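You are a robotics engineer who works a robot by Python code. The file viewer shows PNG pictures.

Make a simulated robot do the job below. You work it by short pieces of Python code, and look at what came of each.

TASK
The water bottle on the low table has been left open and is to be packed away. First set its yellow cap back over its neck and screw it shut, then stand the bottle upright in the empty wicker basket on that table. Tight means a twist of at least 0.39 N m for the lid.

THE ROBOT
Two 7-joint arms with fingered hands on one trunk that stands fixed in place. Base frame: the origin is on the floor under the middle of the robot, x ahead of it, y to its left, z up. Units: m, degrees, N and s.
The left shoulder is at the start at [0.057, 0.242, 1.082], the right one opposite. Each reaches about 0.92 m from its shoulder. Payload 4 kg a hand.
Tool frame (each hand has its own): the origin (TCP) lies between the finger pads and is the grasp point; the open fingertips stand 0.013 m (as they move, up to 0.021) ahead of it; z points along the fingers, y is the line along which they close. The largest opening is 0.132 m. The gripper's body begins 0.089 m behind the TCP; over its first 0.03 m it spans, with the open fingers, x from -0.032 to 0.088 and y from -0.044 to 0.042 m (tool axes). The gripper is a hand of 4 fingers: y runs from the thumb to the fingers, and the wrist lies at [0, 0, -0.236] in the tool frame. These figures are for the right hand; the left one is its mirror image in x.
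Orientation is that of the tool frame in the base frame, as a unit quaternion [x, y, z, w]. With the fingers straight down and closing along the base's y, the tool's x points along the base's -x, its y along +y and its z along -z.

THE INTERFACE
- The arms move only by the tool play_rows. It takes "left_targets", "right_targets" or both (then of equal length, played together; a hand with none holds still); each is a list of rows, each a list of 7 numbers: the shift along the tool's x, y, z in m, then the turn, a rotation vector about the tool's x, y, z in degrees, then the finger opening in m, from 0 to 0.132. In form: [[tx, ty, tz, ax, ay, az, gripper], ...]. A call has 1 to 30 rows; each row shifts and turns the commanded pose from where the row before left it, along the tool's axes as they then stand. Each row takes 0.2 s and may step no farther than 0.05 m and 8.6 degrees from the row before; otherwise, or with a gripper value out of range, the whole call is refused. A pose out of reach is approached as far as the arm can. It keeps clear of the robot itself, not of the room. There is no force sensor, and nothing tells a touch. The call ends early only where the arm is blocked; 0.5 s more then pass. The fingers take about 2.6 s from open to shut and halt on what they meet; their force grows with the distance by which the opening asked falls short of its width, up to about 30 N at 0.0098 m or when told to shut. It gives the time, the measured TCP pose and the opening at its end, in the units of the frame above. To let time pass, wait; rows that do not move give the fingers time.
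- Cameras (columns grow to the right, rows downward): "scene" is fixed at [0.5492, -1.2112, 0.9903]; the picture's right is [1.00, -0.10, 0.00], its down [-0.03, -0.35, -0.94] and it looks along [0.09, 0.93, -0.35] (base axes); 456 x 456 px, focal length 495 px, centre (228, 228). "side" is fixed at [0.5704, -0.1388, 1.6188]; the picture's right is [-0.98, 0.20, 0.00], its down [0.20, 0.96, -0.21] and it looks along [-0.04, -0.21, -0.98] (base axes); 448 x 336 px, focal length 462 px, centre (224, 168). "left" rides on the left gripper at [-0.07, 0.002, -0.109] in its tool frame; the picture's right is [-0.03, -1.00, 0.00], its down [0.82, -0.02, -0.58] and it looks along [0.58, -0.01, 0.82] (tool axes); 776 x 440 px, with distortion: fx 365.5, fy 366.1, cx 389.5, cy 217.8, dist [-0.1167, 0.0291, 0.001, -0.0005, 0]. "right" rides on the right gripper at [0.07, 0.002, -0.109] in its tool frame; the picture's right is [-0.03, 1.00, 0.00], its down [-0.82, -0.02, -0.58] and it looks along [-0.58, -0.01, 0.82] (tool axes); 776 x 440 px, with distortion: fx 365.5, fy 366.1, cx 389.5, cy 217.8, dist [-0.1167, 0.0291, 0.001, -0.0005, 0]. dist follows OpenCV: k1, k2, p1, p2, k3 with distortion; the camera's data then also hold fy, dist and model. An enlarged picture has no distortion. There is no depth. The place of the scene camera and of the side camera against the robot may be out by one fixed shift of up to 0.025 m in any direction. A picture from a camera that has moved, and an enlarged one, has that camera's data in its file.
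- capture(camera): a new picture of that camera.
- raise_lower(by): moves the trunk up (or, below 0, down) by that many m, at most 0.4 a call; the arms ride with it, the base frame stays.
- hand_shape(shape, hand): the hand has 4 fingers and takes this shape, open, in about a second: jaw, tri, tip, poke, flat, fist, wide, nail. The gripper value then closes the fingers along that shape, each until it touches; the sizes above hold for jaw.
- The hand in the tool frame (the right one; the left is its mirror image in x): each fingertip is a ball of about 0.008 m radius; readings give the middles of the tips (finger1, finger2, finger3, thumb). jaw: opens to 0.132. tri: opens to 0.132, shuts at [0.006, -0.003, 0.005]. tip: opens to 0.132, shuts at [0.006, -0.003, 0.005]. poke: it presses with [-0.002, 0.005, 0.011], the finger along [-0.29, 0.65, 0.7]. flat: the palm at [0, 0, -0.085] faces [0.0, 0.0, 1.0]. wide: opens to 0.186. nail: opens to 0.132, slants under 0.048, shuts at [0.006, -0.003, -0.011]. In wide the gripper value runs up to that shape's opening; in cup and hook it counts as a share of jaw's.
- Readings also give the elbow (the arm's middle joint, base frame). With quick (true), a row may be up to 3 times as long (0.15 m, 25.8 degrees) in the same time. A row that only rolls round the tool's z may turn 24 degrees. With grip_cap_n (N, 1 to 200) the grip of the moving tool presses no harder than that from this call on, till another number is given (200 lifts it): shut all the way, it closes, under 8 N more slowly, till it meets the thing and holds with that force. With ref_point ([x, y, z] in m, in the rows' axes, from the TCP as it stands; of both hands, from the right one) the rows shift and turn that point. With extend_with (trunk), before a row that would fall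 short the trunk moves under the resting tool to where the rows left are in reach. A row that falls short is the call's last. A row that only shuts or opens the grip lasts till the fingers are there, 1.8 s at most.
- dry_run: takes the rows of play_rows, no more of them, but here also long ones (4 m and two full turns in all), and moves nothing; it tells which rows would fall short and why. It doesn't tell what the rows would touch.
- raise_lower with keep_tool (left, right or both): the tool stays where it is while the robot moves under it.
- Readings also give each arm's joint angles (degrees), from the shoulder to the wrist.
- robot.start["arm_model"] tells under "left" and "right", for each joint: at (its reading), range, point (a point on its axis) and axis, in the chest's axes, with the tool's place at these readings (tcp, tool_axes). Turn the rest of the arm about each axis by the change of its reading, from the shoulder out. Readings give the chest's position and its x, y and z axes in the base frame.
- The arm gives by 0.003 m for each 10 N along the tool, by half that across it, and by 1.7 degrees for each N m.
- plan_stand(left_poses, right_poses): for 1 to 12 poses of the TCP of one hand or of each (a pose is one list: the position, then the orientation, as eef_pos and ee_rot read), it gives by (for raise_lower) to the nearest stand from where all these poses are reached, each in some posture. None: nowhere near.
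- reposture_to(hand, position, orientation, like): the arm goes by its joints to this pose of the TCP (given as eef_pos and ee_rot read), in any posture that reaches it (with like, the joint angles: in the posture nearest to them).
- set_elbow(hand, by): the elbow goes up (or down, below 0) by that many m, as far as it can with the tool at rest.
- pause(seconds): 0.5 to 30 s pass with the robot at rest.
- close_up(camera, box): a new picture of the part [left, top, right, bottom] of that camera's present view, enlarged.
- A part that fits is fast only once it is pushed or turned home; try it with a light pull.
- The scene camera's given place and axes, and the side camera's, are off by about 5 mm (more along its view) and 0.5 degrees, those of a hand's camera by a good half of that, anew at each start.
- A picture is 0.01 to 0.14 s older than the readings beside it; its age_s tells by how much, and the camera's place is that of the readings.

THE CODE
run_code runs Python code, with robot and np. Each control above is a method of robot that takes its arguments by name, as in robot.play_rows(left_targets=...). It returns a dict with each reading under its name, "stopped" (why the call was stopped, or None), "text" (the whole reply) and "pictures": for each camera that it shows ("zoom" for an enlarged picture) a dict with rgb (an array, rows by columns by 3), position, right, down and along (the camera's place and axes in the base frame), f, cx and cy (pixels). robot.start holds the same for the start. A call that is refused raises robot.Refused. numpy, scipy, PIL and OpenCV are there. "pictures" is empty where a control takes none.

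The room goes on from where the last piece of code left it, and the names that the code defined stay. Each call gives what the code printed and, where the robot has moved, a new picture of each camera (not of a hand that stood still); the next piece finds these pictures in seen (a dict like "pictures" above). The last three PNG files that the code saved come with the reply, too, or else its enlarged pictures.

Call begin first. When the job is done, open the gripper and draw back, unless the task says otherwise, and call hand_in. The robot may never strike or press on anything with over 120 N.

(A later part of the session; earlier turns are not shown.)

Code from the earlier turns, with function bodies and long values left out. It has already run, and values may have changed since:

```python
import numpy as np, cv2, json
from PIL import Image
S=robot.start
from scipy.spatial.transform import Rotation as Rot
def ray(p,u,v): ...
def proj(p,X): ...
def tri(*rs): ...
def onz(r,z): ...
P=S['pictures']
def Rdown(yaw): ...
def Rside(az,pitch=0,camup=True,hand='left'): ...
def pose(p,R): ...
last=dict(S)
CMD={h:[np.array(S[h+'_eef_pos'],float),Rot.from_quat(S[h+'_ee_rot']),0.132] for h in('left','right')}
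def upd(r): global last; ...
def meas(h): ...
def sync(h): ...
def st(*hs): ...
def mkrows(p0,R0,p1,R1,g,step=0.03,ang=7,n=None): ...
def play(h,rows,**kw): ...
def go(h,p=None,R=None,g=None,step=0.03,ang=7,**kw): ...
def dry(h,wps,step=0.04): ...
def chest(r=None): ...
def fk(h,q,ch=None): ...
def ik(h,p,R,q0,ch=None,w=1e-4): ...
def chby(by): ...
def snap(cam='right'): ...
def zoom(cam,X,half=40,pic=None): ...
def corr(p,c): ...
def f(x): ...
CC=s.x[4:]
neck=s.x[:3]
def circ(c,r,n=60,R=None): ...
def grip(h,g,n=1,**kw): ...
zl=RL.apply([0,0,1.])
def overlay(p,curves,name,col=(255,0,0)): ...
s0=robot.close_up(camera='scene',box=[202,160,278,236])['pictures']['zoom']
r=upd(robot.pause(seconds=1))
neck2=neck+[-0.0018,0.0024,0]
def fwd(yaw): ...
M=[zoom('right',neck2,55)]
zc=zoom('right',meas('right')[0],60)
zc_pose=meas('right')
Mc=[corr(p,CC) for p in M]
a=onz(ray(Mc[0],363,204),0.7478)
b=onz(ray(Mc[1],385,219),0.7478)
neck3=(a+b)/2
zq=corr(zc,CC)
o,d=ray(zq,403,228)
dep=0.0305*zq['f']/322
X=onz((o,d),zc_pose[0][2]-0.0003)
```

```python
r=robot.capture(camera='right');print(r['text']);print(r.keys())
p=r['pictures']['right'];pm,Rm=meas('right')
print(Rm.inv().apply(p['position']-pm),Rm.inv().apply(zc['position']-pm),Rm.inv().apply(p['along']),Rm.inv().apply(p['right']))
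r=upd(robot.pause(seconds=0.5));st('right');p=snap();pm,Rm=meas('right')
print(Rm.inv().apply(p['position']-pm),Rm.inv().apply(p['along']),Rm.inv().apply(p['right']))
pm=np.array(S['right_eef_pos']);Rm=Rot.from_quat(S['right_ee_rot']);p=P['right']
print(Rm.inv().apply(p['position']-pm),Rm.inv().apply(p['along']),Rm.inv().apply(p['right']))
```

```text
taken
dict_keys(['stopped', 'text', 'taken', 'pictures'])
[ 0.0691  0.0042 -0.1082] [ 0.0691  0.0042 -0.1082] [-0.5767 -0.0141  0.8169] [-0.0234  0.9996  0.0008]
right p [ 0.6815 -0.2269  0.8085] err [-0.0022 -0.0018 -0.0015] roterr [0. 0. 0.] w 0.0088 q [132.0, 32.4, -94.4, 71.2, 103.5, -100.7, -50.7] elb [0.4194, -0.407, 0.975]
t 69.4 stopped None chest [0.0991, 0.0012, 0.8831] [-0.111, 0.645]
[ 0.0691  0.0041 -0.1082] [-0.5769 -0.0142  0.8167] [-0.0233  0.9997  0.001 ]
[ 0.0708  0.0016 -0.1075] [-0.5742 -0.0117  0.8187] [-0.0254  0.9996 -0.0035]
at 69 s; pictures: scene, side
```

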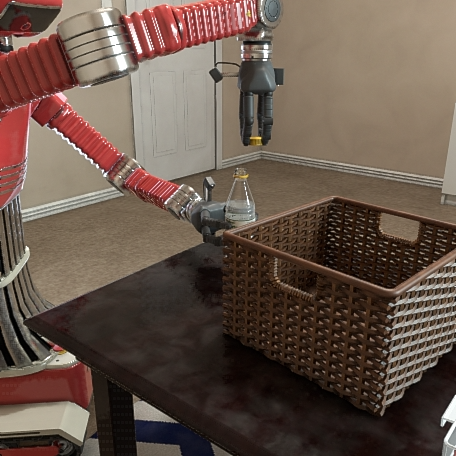

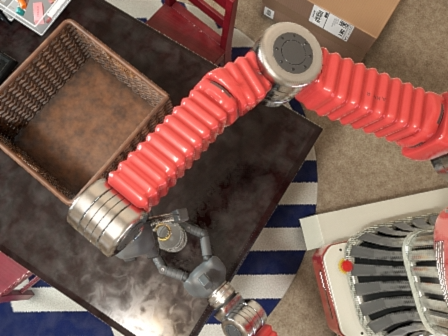

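```python
al=np.array([-0.5769,-0.0142,0.8167]);al/=np.linalg.norm(al);ri=np.array([-0.0233,0.9997,0.001]);ri-=al*(ri@al);ri/=np.linalg.norm(ri)
MT=np.stack([ri,np.cross(al,ri),al],1)
def campose(p=None):
    p=p or snap('right');R=Rot.from_matrix(np.stack([p['right'],p['down'],p['along']],1)@MT.T)
    return p['position']-R.apply([0.070,0.002,-0.109]),R
def cst():
    p,R=campose();print('cam-based p',p,'err',p-CMD['right'][0],'rot',(R*CMD['right'][1].inv()).as_rotvec(degrees=True))
cst()
go('right',np.r_[neck3[:2],0.80],Rdown(60),ang=8)
go('right',np.r_[neck3[:2],0.79],Rdown(114),ang=8)
go('right',np.r_[neck3[:2],0.772],Rdown(114),step=0.006);st('right');cst()
z=zoom('right',meas('right')[0]-[0,0,0.015],80)
s1=robot.close_up(camera='scene',box=[202,130,278,206])['pictures']['zoom']
```

```text
cam-based p [ 0.6824 -0.2248  0.8077] err [-0.0013  0.0003 -0.0023] rot [-0.0007 -0.0004 -0.0021]
right p [ 0.6541 -0.228   0.7707] err [-0.0006 -0.0023 -0.0013] roterr [ 0.0961 -0.0624 -0.3312] w 0.0086 q [124.9, 38.0, -87.5, 82.8, 98.3, -101.0, -158.0] elb [0.4089, -0.4338, 0.9395]
t 74.4 stopped None chest [0.0994, 0.0006, 0.8846] [-0.111, 0.644]
cam-based p [ 0.653  -0.2267  0.7703] err [-0.0017 -0.001  -0.0017] rot [-0.051   0.0183 -0.3463]
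at 74 s; pictures: scene, right, side, 135_zoom.png, 136_zoom.png
```

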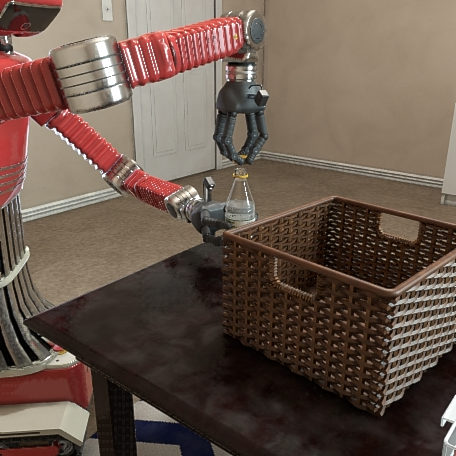

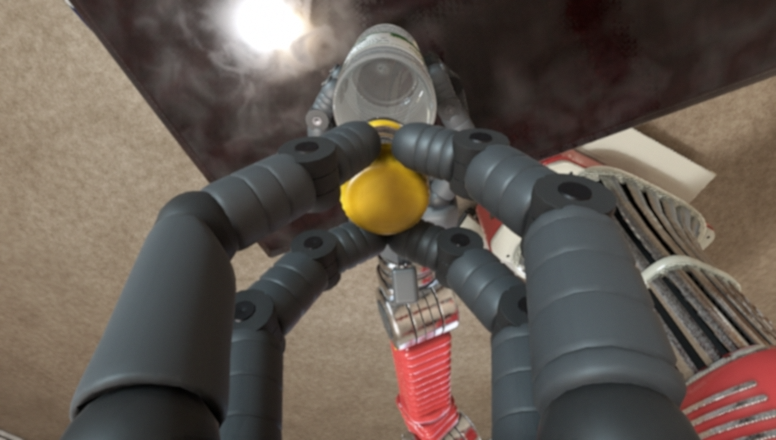

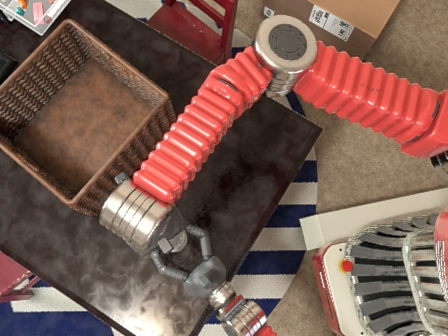

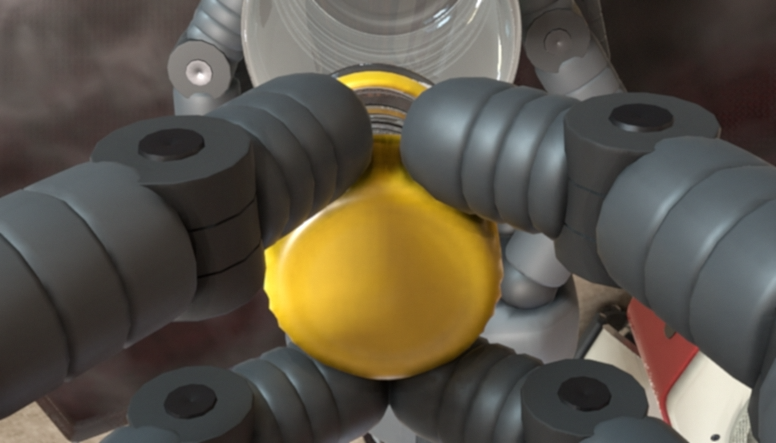

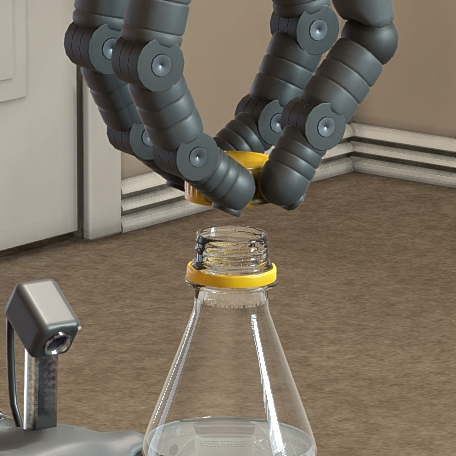

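```python
neck4=np.array([0.6543,-0.2249,0.748])
OFF=np.array([0.0015,0.0008,0.0018])
go('right',np.r_[neck4[:2],0.763]+OFF,Rdown(114),step=0.004);st('right');cst()
s1=robot.close_up(camera='scene',box=[202,130,278,206])['pictures']['zoom']
z=zoom('right',meas('right')[0]-[0,0,0.015],60)
overlay(corr(z,CC),[circ(neck4,0.0126),circ(neck4-[0,0,0.0135],0.0153),circ(campose()[0]+[0,0,0.001],0.0153)],'ov.png')
```

```text
right p [ 0.6566 -0.2245  0.7638] err [ 0.0008 -0.0004 -0.001 ] roterr [ 0.0961 -0.0624 -0.3312] w 0.0086 q [124.2, 37.7, -87.6, 82.7, 97.8, -100.3, -157.8] elb [0.4125, -0.4366, 0.9373]
t 75.2 stopped None chest [0.0994, 0.0007, 0.8846] [-0.111, 0.644]
cam-based p [ 0.6552 -0.2241  0.7633] err [-0.0006  0.     -0.0015] rot [-0.017  -0.0733 -0.3762]
at 75 s; pictures: scene, right, side, ov.png
```

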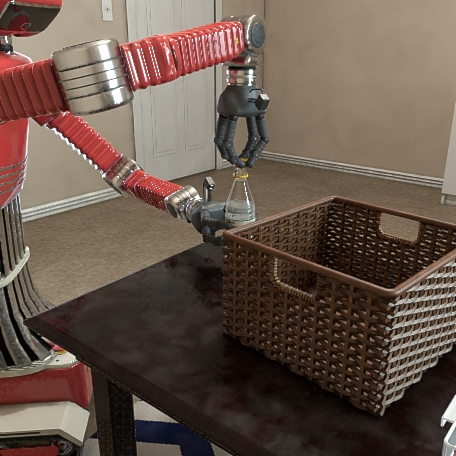

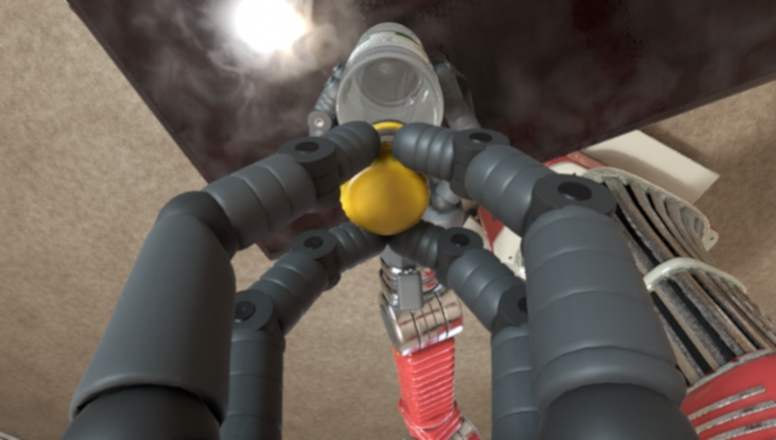

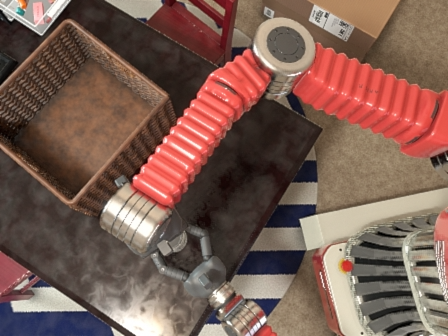

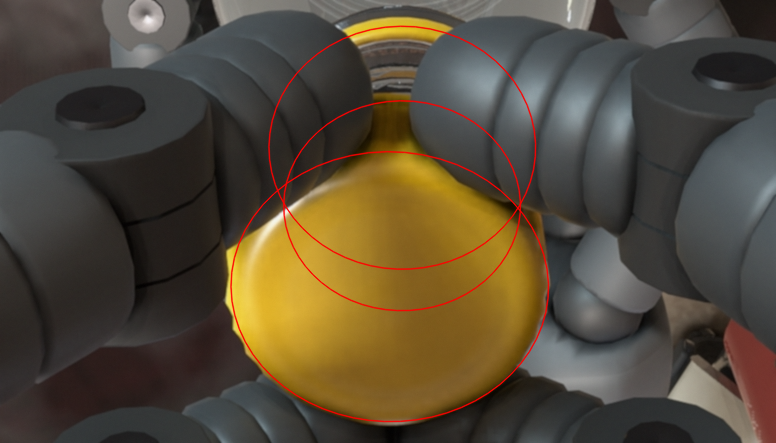

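```python
OFF=np.array([0.0005,0.0001,0.0015])
go('right',np.r_[neck4[:2],0.7615]+OFF,Rdown(114));cst()
go('right',np.r_[neck4[:2],0.757]+OFF,Rdown(114),step=0.002);cst()
s1=robot.close_up(camera='scene',box=[202,130,278,206])['pictures']['zoom']
go('right',np.r_[neck4[:2],0.754]+OFF,Rdown(114),step=0.0015);st();cst()
s1=robot.close_up(camera='scene',box=[202,130,278,206])['pictures']['zoom']
z=zoom('right',meas('right')[0]-[0,0,0.01],60)
```

```text
cam-based p [ 0.6545 -0.2254  0.7598] err [-0.0003 -0.0006 -0.0032] rot [ 0.0335 -0.0209 -0.3837]
cam-based p [ 0.6544 -0.2234  0.7576] err [-0.0004  0.0014 -0.0009] rot [ 0.0607 -0.0458 -0.2998]
left p [ 0.6559 -0.2264  0.613 ] err [ 0.0019 -0.0015 -0.002 ] roterr [ 0.1621  0.2807 -0.0929] w 0.0534 q [64.3, 6.7, -66.3, 80.2, 19.6, -3.7, 110.5] elb [0.363, 0.255, 0.6207]
right p [ 0.654  -0.2238  0.7546] err [-0.0008  0.001  -0.0009] roterr [ 0.0961 -0.0624 -0.3312] w 0.0086 q [123.2, 38.1, -87.7, 83.5, 97.2, -99.5, -157.6] elb [0.4144, -0.4357, 0.9275]
t 77.4 stopped None chest [0.0994, 0.0007, 0.8846] [-0.111, 0.644]
cam-based p [ 0.6555 -0.2244  0.7521] err [ 0.0007  0.0004 -0.0034] rot [ 0.074   0.0105 -0.3812]
at 77 s; pictures: scene, right, side, 149_zoom.png, 152_zoom.png, 154_zoom.png
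```

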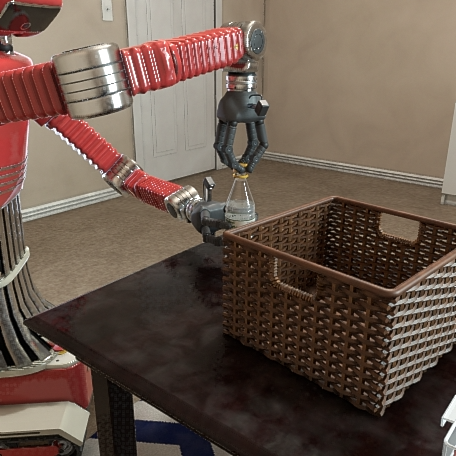

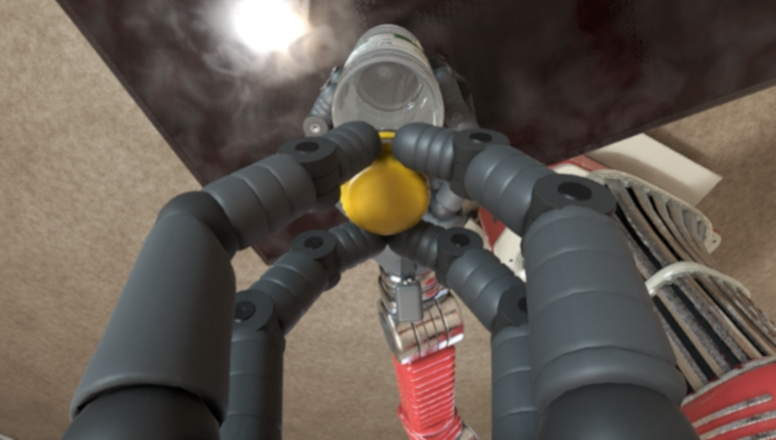

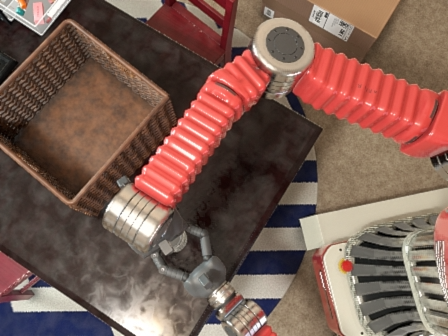

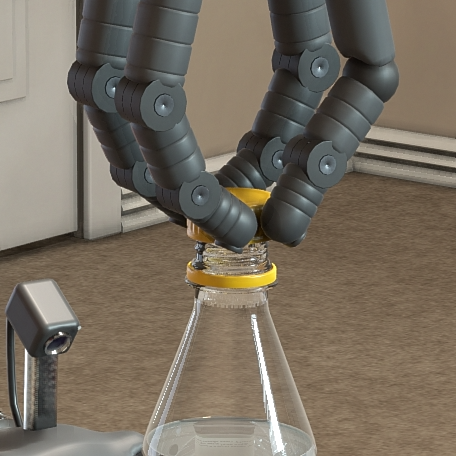

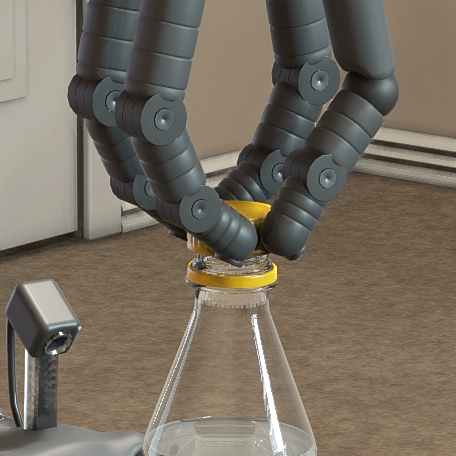

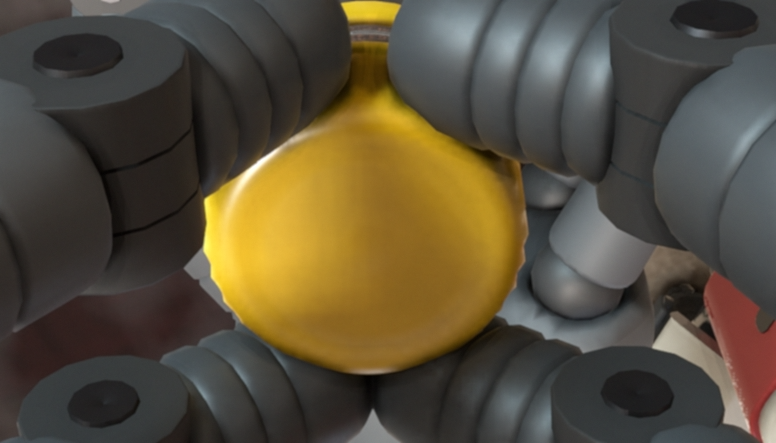

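```python
def sz(): return robot.close_up(camera='scene',box=[202,130,278,206])['pictures']['zoom']['rgb']
def shift(a,b,box):
    l,t,r_,bt=box
    A=cv2.cvtColor(a,cv2.COLOR_RGB2GRAY).astype(np.float32);Bm=cv2.cvtColor(b,cv2.COLOR_RGB2GRAY).astype(np.float32)
    m=25;l0=max(l-m,0);t0=max(t-m,0)
    res=cv2.matchTemplate(Bm[t0:bt+m,l0:r_+m],A[t:bt,l:r_],cv2.TM_CCOEFF_NORMED)
    res=cv2.resize(res,None,fx=8,fy=8,interpolation=cv2.INTER_CUBIC);_,mx,_,(x,y)=cv2.minMaxLoc(res)
    return np.round([(x+.5)/8-.5+l0-l,(y+.5)/8-.5+t0-t],2),round(mx,2)
upd(robot.pause(seconds=0.6));I0=sz()
for zt in(0.7525,0.751):
    go('right',np.r_[neck4[:2],zt]+OFF,Rdown(114));upd(robot.pause(seconds=0.6));st('right');cst()
    I=sz();print(zt,'finger',shift(I0,I,(135,90,190,150)),'neck',shift(I0,I,(185,280,280,320)))
```

```text
right p [ 0.6534 -0.2254  0.7511] err [-0.0014 -0.0006 -0.0029] roterr [-0.0624 -0.0961 -0.1726] w 0.0085 q [123.1, 38.2, -87.7, 83.8, 97.1, -99.4, -157.4] elb [0.4114, -0.4375, 0.9325]
t 79.5 stopped None chest [0.0995, 0.0006, 0.8846] [-0.111, 0.644]
cam-based p [ 0.655  -0.2242  0.7513] err [ 0.0002  0.0006 -0.0027] rot [-0.0719 -0.0043 -0.4193]
0.7525 finger (array([-2.19,  5.31]), 0.98) neck (array([-0.69, -0.06]), 0.94)
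right p [ 0.6536 -0.2256  0.7507] err [-0.0012 -0.0008 -0.0018] roterr [-0.0624 -0.0961 -0.3312] w 0.0085 q [123.0, 38.2, -87.7, 83.8, 97.1, -99.4, -157.5] elb [0.4088, -0.4367, 0.9323]
t 81.1 stopped None chest [0.0992, 0.0007, 0.8847] [-0.111, 0.644]
cam-based p [ 0.6552 -0.2244  0.7509] err [ 0.0004  0.0004 -0.0016] rot [-0.054  -0.027  -0.4306]
0.751 finger (array([-1.81,  6.94]), 0.99) neck (array([-0.31,  0.06]), 0.95)
at 81 s; pictures: scene, side, 157_zoom.png, 161_zoom.png, 165_zoom.png
```

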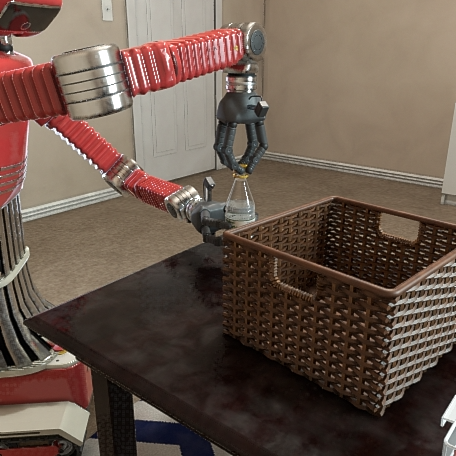

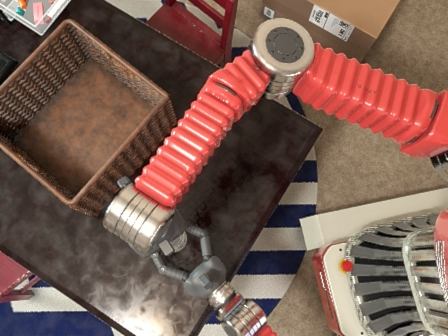

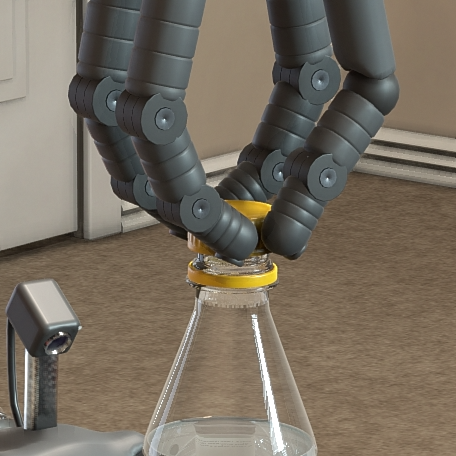

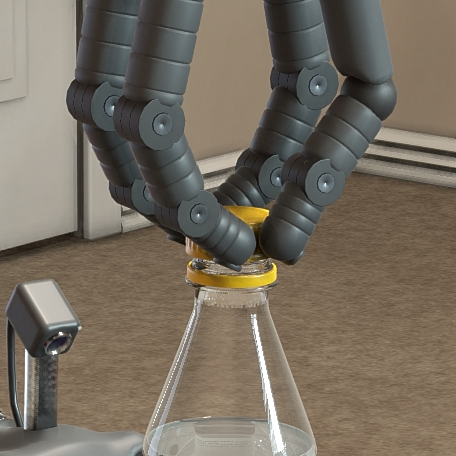

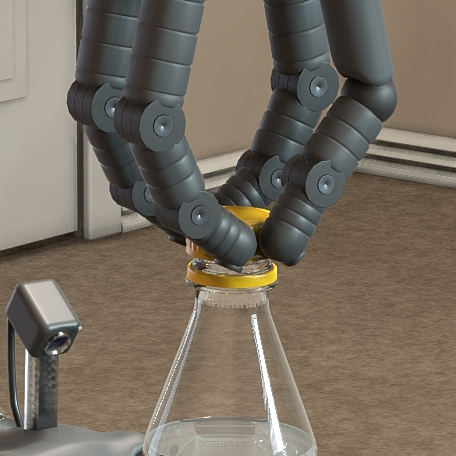

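```python
go('right',np.r_[neck4[:2],0.7495]+OFF,Rdown(114));upd(robot.pause(seconds=0.6));st('right');cst()
I=sz();print('finger',shift(I0,I,(135,90,190,150)),'neck',shift(I0,I,(185,280,280,320)))
L0=snap('left')['rgb']
def turn(deg,dz=0,per=8):
    n=int(np.ceil(abs(deg)/per));g=CMD['right'][2]
    return play('right',[[0,0,dz/n,0,0,deg/n,g]]*n)
def yaw(R): 
    y=R.apply([0,1,0]);return np.degrees(np.arctan2(-y[0],y[1]))
def rep():
    upd(robot.pause(seconds=0.5));p,R=campose()
    print('yaw cmd %.1f'%yaw(CMD['right'][1]),'lag cam',(R*CMD['right'][1].inv()).as_rotvec(degrees=True).round(2),'lag rd',(meas('right')[1]*CMD['right'][1].inv()).as_rotvec(degrees=True).round(2),'p',p,meas('right')[0],'w',last['right_gripper_width'],last['left_gripper_width'],'q7',last['right_joint angles'][6],'label',shift(L0,snap('left')['rgb'],(400,230,460,290)))
for k in range(2):
    turn(45,0.0003);rep()
I=sz()
```

```text
right p [ 0.6535 -0.2258  0.7506] err [-0.0013 -0.001  -0.0004] roterr [ 0.0961 -0.0624 -0.1726] w 0.0085 q [123.0, 38.3, -87.6, 83.8, 97.0, -99.3, -157.5] elb [0.4088, -0.4367, 0.9323]
t 82.1 stopped None chest [0.0993, 0.0007, 0.8847] [-0.111, 0.644]
cam-based p [ 0.6534 -0.2248  0.7507] err [-0.0014 -0.     -0.0003] rot [ 0.0683 -0.0617 -0.3832]
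finger (array([-1.81,  7.31]), 0.99) neck (array([-0.31,  0.19]), 0.93)
yaw cmd 69.0 lag cam [ 0.19 -0.04  0.07] lag rd [ 0.13 -0.19  0.06] p [ 0.6544 -0.224   0.75  ] [ 0.6552 -0.2253  0.7501] w 0.0085 0.0538 q7 -113.0 label (array([-0.19,  0.44]), 1.0)
yaw cmd 24.0 lag cam [ 0.21 -0.16 -0.19] lag rd [ 0.27 -0.18 -0.21] p [ 0.6542 -0.2248  0.7493] [ 0.6547 -0.2252  0.7496] w 0.0085 0.0536 q7 -67.8 label (array([-0.06,  0.69]), 1.0)
at 86 s; pictures: scene, right, left, side, 170_zoom.png, 180_zoom.png
```

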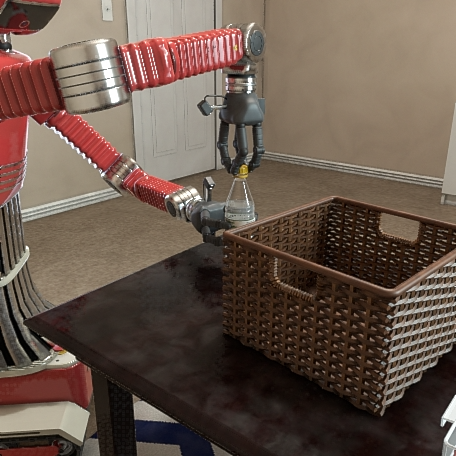

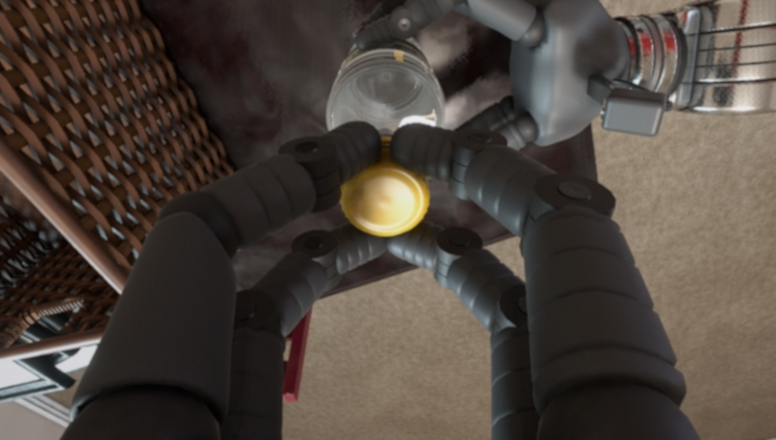

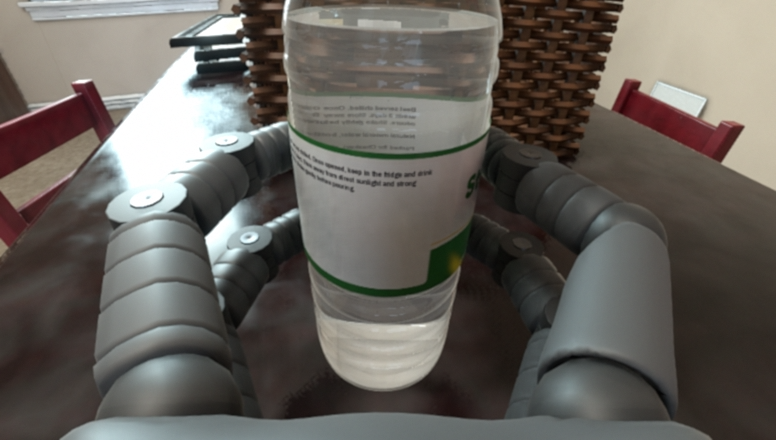

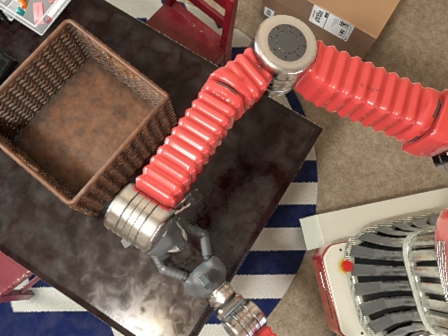

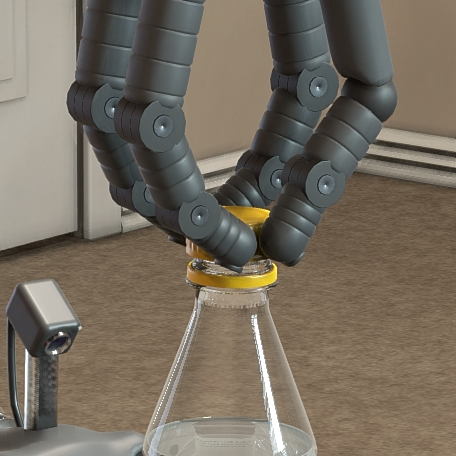

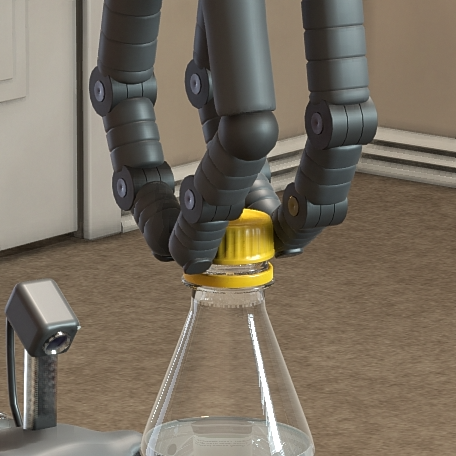

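```python
def capz(): return robot.close_up(camera='right',box=[290,135,484,245])['pictures']['zoom']['rgb']
go('right',CMD['right'][0]+[0.0007,0,0])
SZ=[];CZ=[]
for k in range(3):
    turn(45,0.0003);rep();SZ.append(sz());CZ.append(capz())
Image.fromarray(np.hstack([cv2.resize(s[170:330,150:310],None,fx=2.5,fy=2.5,interpolation=cv2.INTER_CUBIC) for s in SZ])).save('a.png')
Image.fromarray(np.hstack([c[:,180:600] for c in CZ])).save('b.png')
```

```text
yaw cmd -21.0 lag cam [ 0.21 -0.06 -0.2 ] lag rd [ 0.25  0.07 -0.09] p [ 0.6552 -0.2251  0.7479] [ 0.6569 -0.2257  0.7495] w 0.0086 0.0533 q7 -23.5 label (array([0.31, 0.44]), 1.0)
yaw cmd -66.0 lag cam [ 0.1  -0.06 -0.12] lag rd [ 0.1  -0.06 -0.01] p [ 0.6551 -0.2267  0.7477] [ 0.6548 -0.2256  0.7493] w 0.0086 0.0533 q7 21.3 label (array([0.31, 0.69]), 1.0)
yaw cmd -111.0 lag cam [-0.21 -0.14 -0.17] lag rd [-0.09 -0.06 -0.19] p [ 0.6553 -0.227   0.7473] [ 0.6553 -0.2261  0.7487] w 0.0086 0.0533 q7 66.2 label (array([0.31, 0.56]), 1.0)
at 93 s; pictures: scene, right, left, side, a.png, b.png
```

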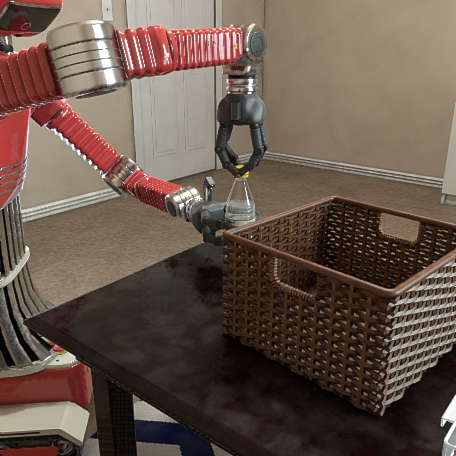

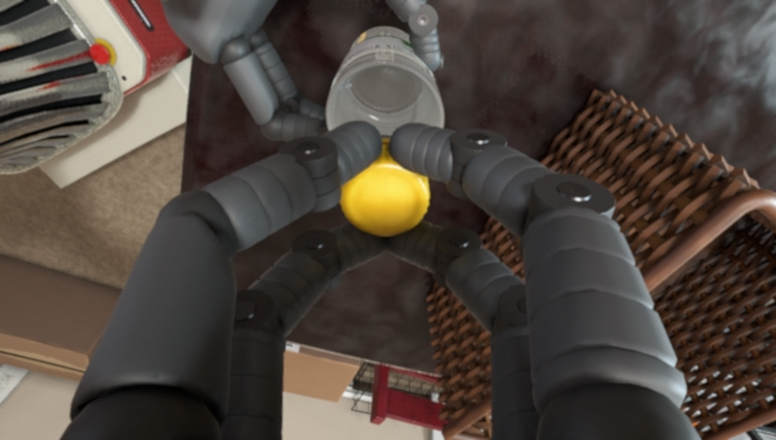

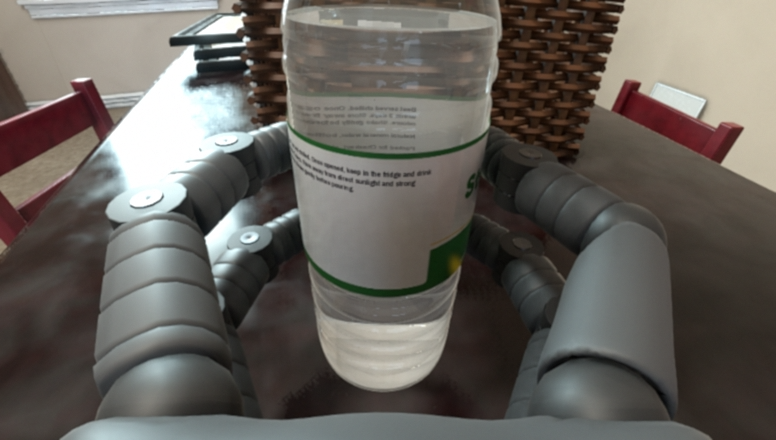

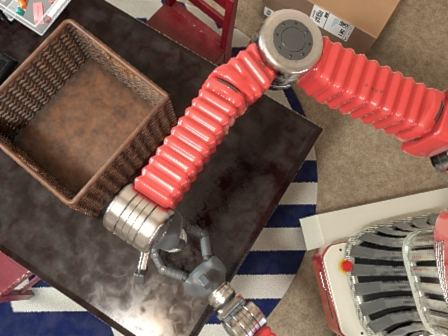

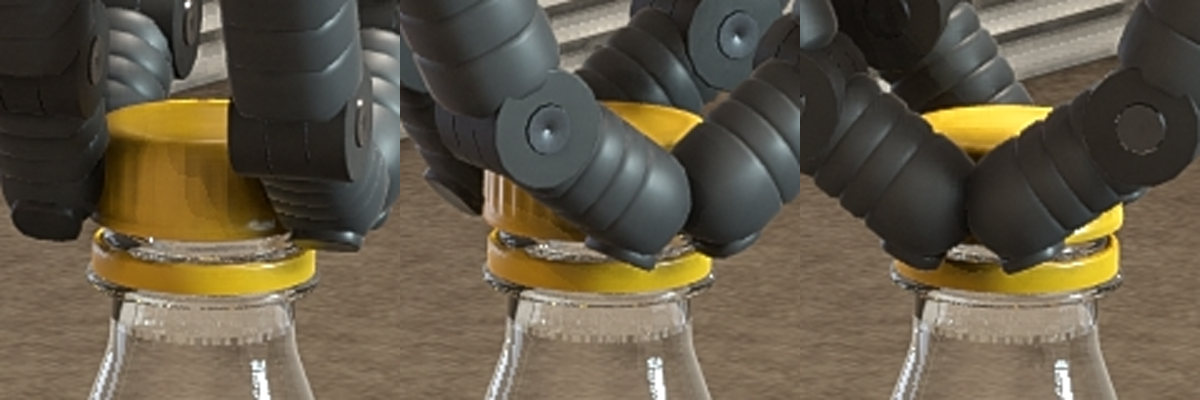

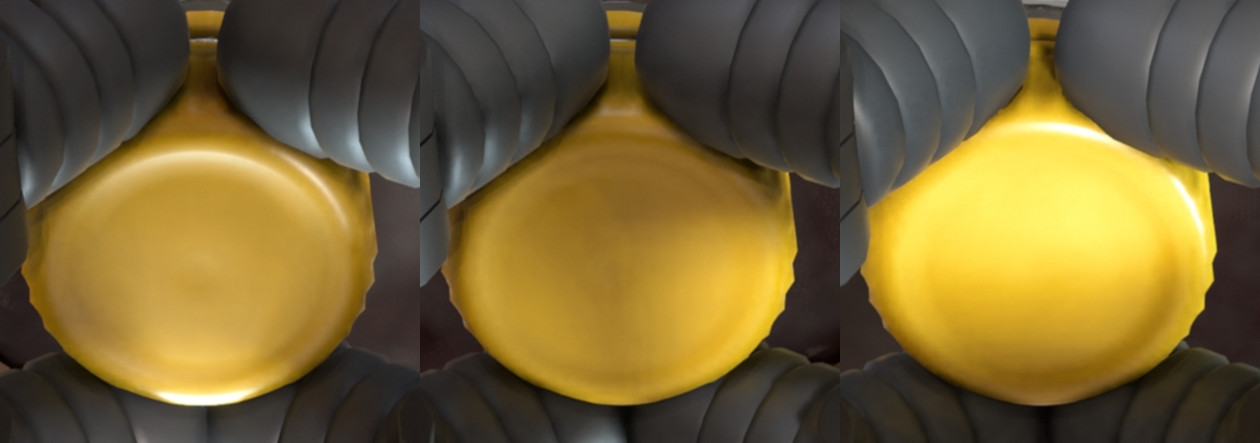

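```python
SZ=[];CZ=[]
for k in range(5):
    r=turn(20,0.0001,per=5);rep();SZ.append(sz());CZ.append(capz())
    if r['stopped']:break
def show():
    Image.fromarray(np.hstack([cv2.resize(s[170:330,160:300],None,fx=2,fy=2,interpolation=cv2.INTER_CUBIC) for s in SZ])).save('a.png')
    Image.fromarray(np.hstack([cv2.resize(c[:,180:600],None,fx=.7,fy=.7,interpolation=cv2.INTER_AREA) for c in CZ])).save('b.png')
show()
```

```text
yaw cmd -131.0 lag cam [-0.17  0.08 -0.21] lag rd [-0.05  0.1  -0.07] p [ 0.6546 -0.2254  0.7479] [ 0.6544 -0.2251  0.7486] w 0.0086 0.0534 q7 85.8 label (array([0.44, 0.56]), 1.0)
yaw cmd -151.0 lag cam [-0.19  0.09  0.65] lag rd [-0.11 -0.03  0.8 ] p [ 0.6539 -0.2247  0.7472] [ 0.6543 -0.225   0.7485] w 0.0079 0.0527 q7 105.1 label (array([0.56, 0.56]), 0.98)
yaw cmd -171.0 lag cam [0.2  0.35 0.68] lag rd [0.22 0.13 0.87] p [ 0.6527 -0.2244  0.747 ] [ 0.6548 -0.2253  0.7482] w 0.008 0.0519 q7 124.7 label (array([-5.56,  5.69]), 0.89)
yaw cmd 169.0 lag cam [0.34 0.43 0.86] lag rd [0.27 0.43 1.02] p [ 0.6543 -0.2236  0.747 ] [ 0.6531 -0.2246  0.7474] w 0.0078 0.0514 q7 144.2 label (array([-13.19,  11.44]), 0.82)
yaw cmd 149.0 lag cam [ 0.76  0.51 -0.45] lag rd [ 0.85  0.48 -0.43] p [ 0.655  -0.2226  0.7484] [ 0.6556 -0.2249  0.7483] w 0.0066 0.0228 q7 164.9 label (array([-25.31, -25.31]), 0.51)
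at 101 s; pictures: scene, right, left, side, a.png, b.png
```

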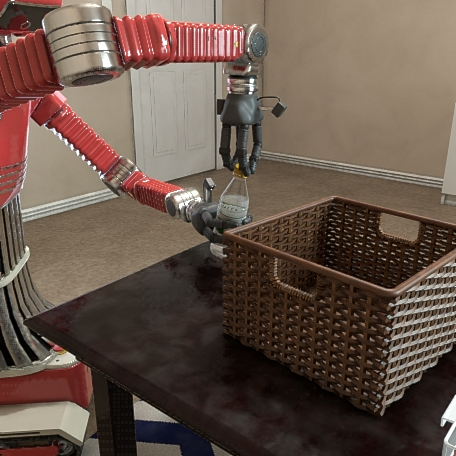

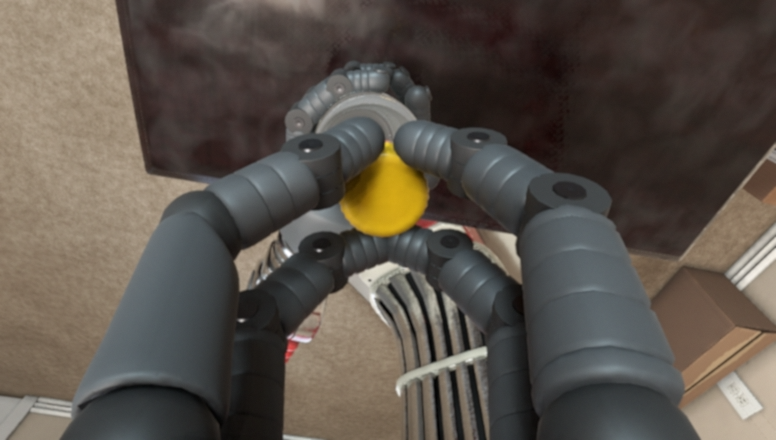

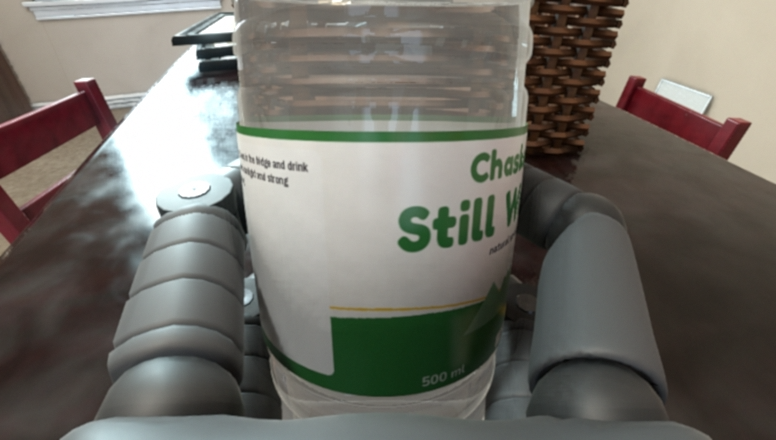

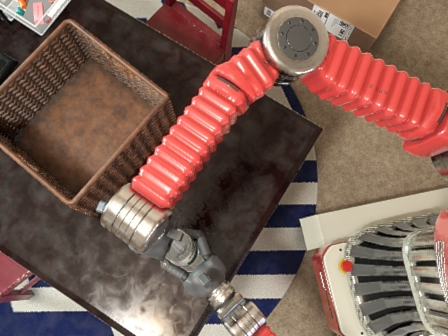

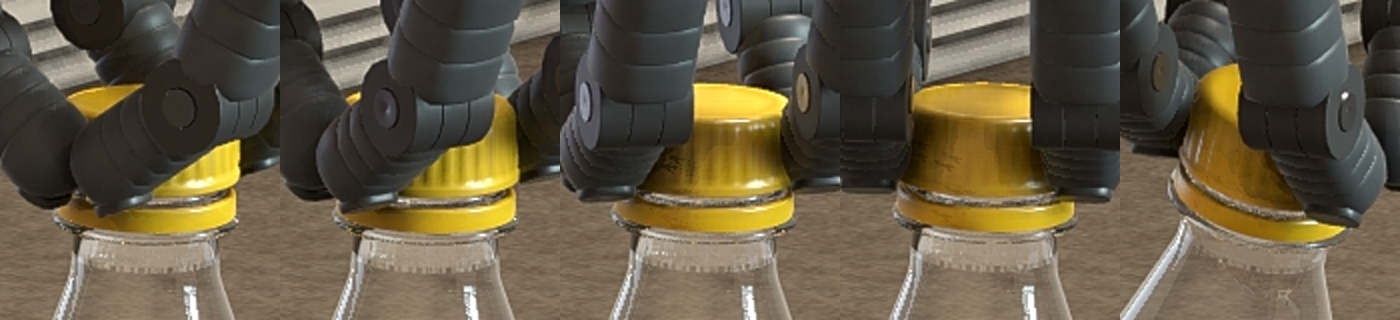

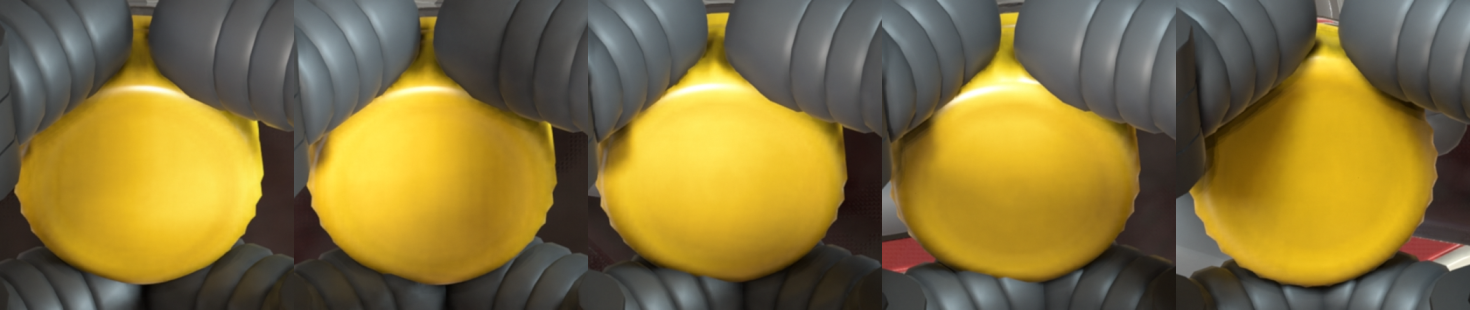

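```python
st();print(last['left_fingertips'],last['right_fingertips'])
a=robot.close_up(camera='scene',box=[180,150,290,270])['pictures']['zoom']
b=robot.close_up(camera='side',box=[130,200,240,310])['pictures']['zoom']
c=robot.close_up(camera='scene',box=[202,130,278,206])['pictures']['zoom']
```

```text
left p [ 0.6543 -0.2271  0.6089] err [ 0.0003 -0.0022 -0.0061] roterr [ 0.4319 -0.0622  0.1987] w 0.0228 q [63.0, 5.9, -64.8, 79.6, 31.9, -4.1, 96.1] elb [0.3589, 0.2495, 0.6131]
right p [ 0.6556 -0.2249  0.7483] err [ 0.0001 -0.0001 -0.0007] roterr [ 0.8459  0.4786 -0.4345] w 0.0066 q [134.0, 37.0, -105.8, 83.0, 108.0, -89.4, 164.9] elb [0.4024, -0.4317, 0.9818]
t 101.3 stopped None chest [0.0998, 0.0009, 0.8859] [-0.112, 0.644]
[[-0.0181, 0.012, 0.0011], [0.0184, 0.0055, -0.0024], [0.0175, -0.0049, -0.0009], [-0.0201, -0.0156, 0.0033]] [[0.0174, 0.0111, 0.005], [-0.0181, 0.0029, 0.0005], [-0.0181, -0.0031, 0.0], [0.0219, -0.0067, 0.0037]]
at 101 s; pictures: 233_zoom.png, 234_zoom.png, 235_zoom.png
```

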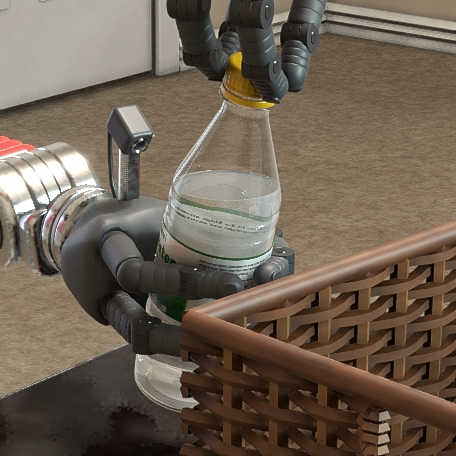

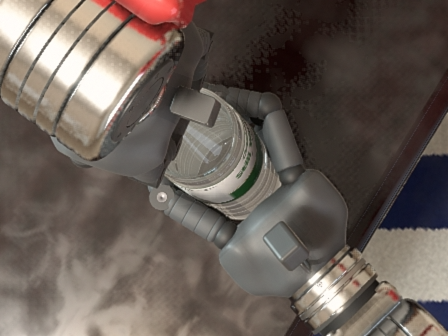

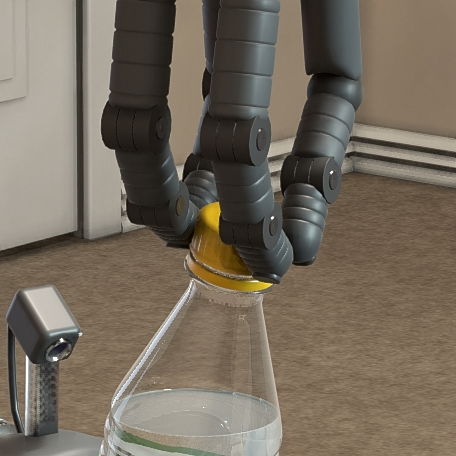

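```python
def shifted(p,d):
    q=dict(p);q['position']=p['position']+d;return q
# scene shift from the first neck/cap views
DS=np.array([0.6555,-0.2275,0.7478])-np.array([0.6726,-0.2283,0.75])
def bottle(top,ax,rs=((0.0,0.0153),(0.0135,0.0153),(0.082,0.0315),(0.12,0.0315),(0.16,0.0315),(0.207,0.03))):
    ax=np.array(ax,float);ax/=np.linalg.norm(ax);R=Rot.align_vectors([ax],[[0,0,1]])[0]
    return [circ(top-ax*d,r,R=R) for d,r in rs]+[np.array([top,top-ax*0.215])]
def axis(t,az): return np.array([np.sin(np.radians(t))*np.cos(np.radians(az)),np.sin(np.radians(t))*np.sin(np.radians(az)),np.cos(np.radians(t))])
pl=snap('left')
ax=axis(20,-55);top=np.array([0.6548,-0.225,0.743])+ax*0.0065
overlay(shifted(a,DS),bottle(top,ax),'a.png');overlay(pl,bottle(top,ax,((0.104,0.0315),(0.12,0.0315),(0.156,0.0315),(0.207,0.03)))[:-1],'b.png');overlay(shifted(b,DS),bottle(top,ax),'c.png')
```

```text
at 101 s; pictures: a.png, b.png, c.png
```

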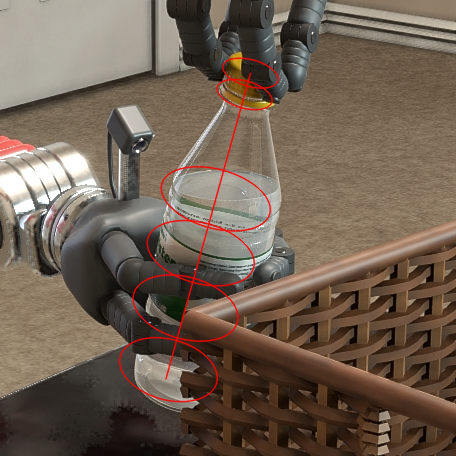

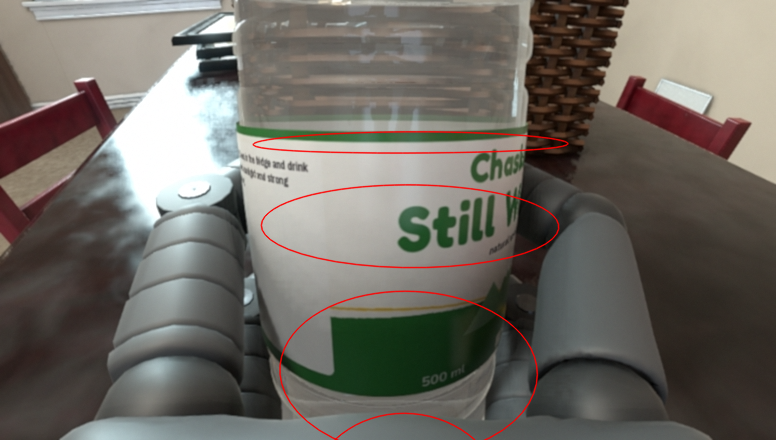

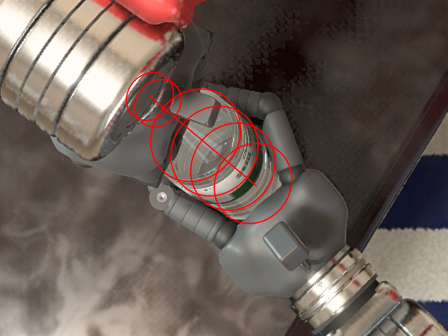

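```python
grip('left',0.0,3,grip_cap_n=8);st('left');print(last['left_fingertips'])
SZ=[robot.close_up(camera='scene',box=[180,150,290,270])['pictures']['zoom']['rgb']]
for k in range(2):
    go('left',CMD['left'][0]+0.012*zl+[0,0,-0.001],step=0.003);st();print(last['left_fingertips'],last['right_fingertips'])
    SZ.append(robot.close_up(camera='scene',box=[180,150,290,270])['pictures']['zoom']['rgb'])
Image.fromarray(np.hstack(SZ)).save('a.png')
```

```text
left p [ 0.654  -0.2268  0.6089] err [ 0.     -0.0019 -0.0061] roterr [0.2915 0.0188 0.1987] w 0.0221 q [62.9, 5.9, -64.7, 79.6, 31.9, -3.9, 96.1] elb [0.3589, 0.2495, 0.6131]
t 102.3 stopped None chest [0.0998, 0.0009, 0.8859] [-0.112, 0.644]
[[-0.0176, 0.0157, 0.0029], [0.0179, 0.0065, -0.0008], [0.0177, -0.0065, -0.0019], [-0.0179, -0.0183, 0.0045]]
left p [ 0.6605 -0.2361  0.6117] err [ 0.0005 -0.0008 -0.0023] roterr [-0.162  -0.2806  0.1285] w 0.0201 q [64.2, 4.4, -65.6, 76.8, 32.4, -2.2, 96.2] elb [0.3637, 0.2428, 0.6201]
right p [ 0.6567 -0.2259  0.7501] err [ 0.0012 -0.0011  0.0011] roterr [ 0.3927  0.129  -0.1034] w 0.0067 q [134.2, 37.1, -105.9, 83.3, 107.5, -89.4, 164.8] elb [0.3992, -0.4316, 0.9809]
t 103.8 stopped None chest [0.0999, 0.0009, 0.8859] [-0.112, 0.644]
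[[-0.0183, 0.0141, 0.0045], [0.0176, 0.0062, 0.0004], [0.0174, -0.0079, 0.001], [-0.0174, -0.0169, 0.0035]] [[0.018, 0.0092, 0.0051], [-0.0181, 0.0029, 0.0005], [-0.0183, -0.0038, 0.0009], [0.0219, -0.0067, 0.0037]]
left p [ 0.6673 -0.2455  0.6112] err [ 0.0013  0.0002 -0.0018] roterr [-0.3132 -0.3805  0.1987] w 0.0171 q [65.5, 2.7, -66.4, 73.6, 32.9, -0.9, 96.4] elb [0.3678, 0.231, 0.6273]
right p [ 0.6551 -0.2252  0.7486] err [-0.0004 -0.0004 -0.0004] roterr [ 0.2516  0.0492 -0.1034] w 0.0066 q [134.2, 37.1, -105.9, 83.4, 107.4, -89.3, 164.9] elb [0.3992, -0.4316, 0.9809]
t 105.2 stopped None chest [0.0999, 0.0009, 0.8859] [-0.112, 0.644]
[[-0.0182, 0.013, 0.0038], [0.0176, 0.0069, -0.0001], [0.0174, -0.0069, 0.0019], [-0.0193, -0.016, 0.0054]] [[0.0178, 0.0102, 0.0043], [-0.0181, 0.0029, 0.0005], [-0.018, -0.0034, 0.001], [0.0219, -0.0067, 0.0037]]
at 105 s; pictures: scene, left, side, a.png
```

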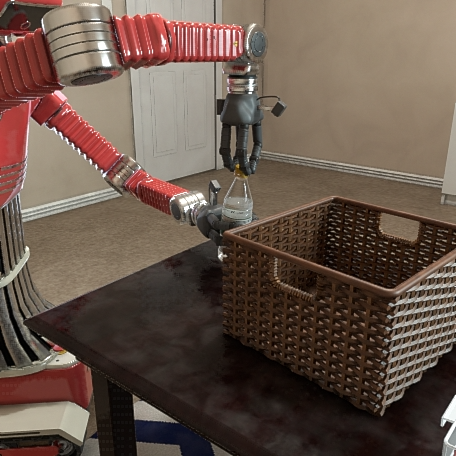

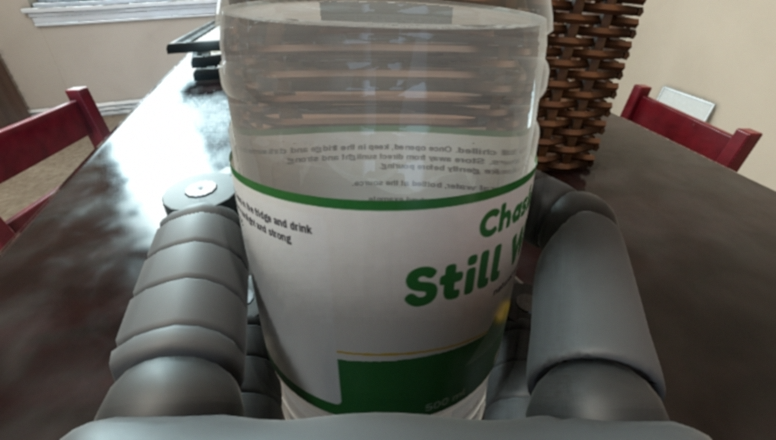

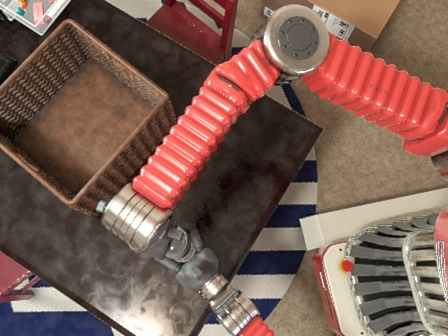

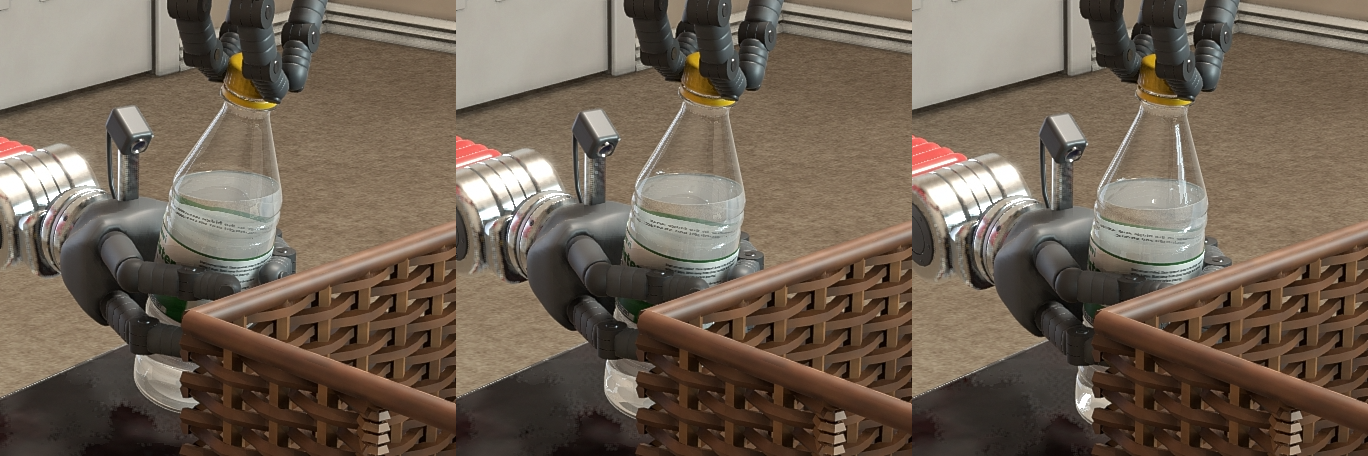

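```python
go('left',CMD['left'][0]+0.014*zl,step=0.003);upd(robot.pause(seconds=0.5));st();print(last['left_fingertips'],last['right_fingertips'])
a=robot.close_up(camera='scene',box=[180,150,290,270])['pictures']['zoom']
s1=robot.close_up(camera='scene',box=[202,160,278,236])['pictures']['zoom']
ax=np.array([0,0,1.]);top=np.array([0.6548,-0.225,0.7495])
overlay(shifted(a,DS),bottle(top,ax),'a.png')
Image.fromarray(np.hstack([s0['rgb'],s1['rgb']])).save('b.png')
b=robot.close_up(camera='side',box=[110,180,220,290])['pictures']['zoom'];overlay(shifted(b,DS),bottle(top,ax),'c.png')
```

```text
left p [ 0.6734 -0.2594  0.6103] err [ 0.0004 -0.0016 -0.0027] roterr [-0.3025 -0.1997  0.2689] w 0.0159 q [66.9, 0.5, -67.4, 70.0, 33.5, 0.2, 96.7] elb [0.3734, 0.217, 0.6307]
right p [ 0.6554 -0.2258  0.7476] err [-0.0001 -0.001  -0.0014] roterr [-0.0306 -0.1105 -0.1034] w 0.0063 q [134.2, 37.1, -106.0, 83.6, 107.2, -89.2, 165.0] elb [0.3992, -0.4316, 0.9809]
t 107.1 stopped None chest [0.0999, 0.0009, 0.8858] [-0.112, 0.644]
[[-0.0176, 0.0111, 0.0028], [0.0176, 0.0063, -0.0002], [0.0176, -0.0057, -0.0001], [-0.0178, -0.0127, 0.0039]] [[0.0179, 0.0092, 0.0035], [-0.018, 0.0026, 0.001], [-0.018, -0.0042, 0.002], [0.0219, -0.0067, 0.0037]]
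at 107 s; pictures: scene, left, side, a.png, b.png, c.png
```

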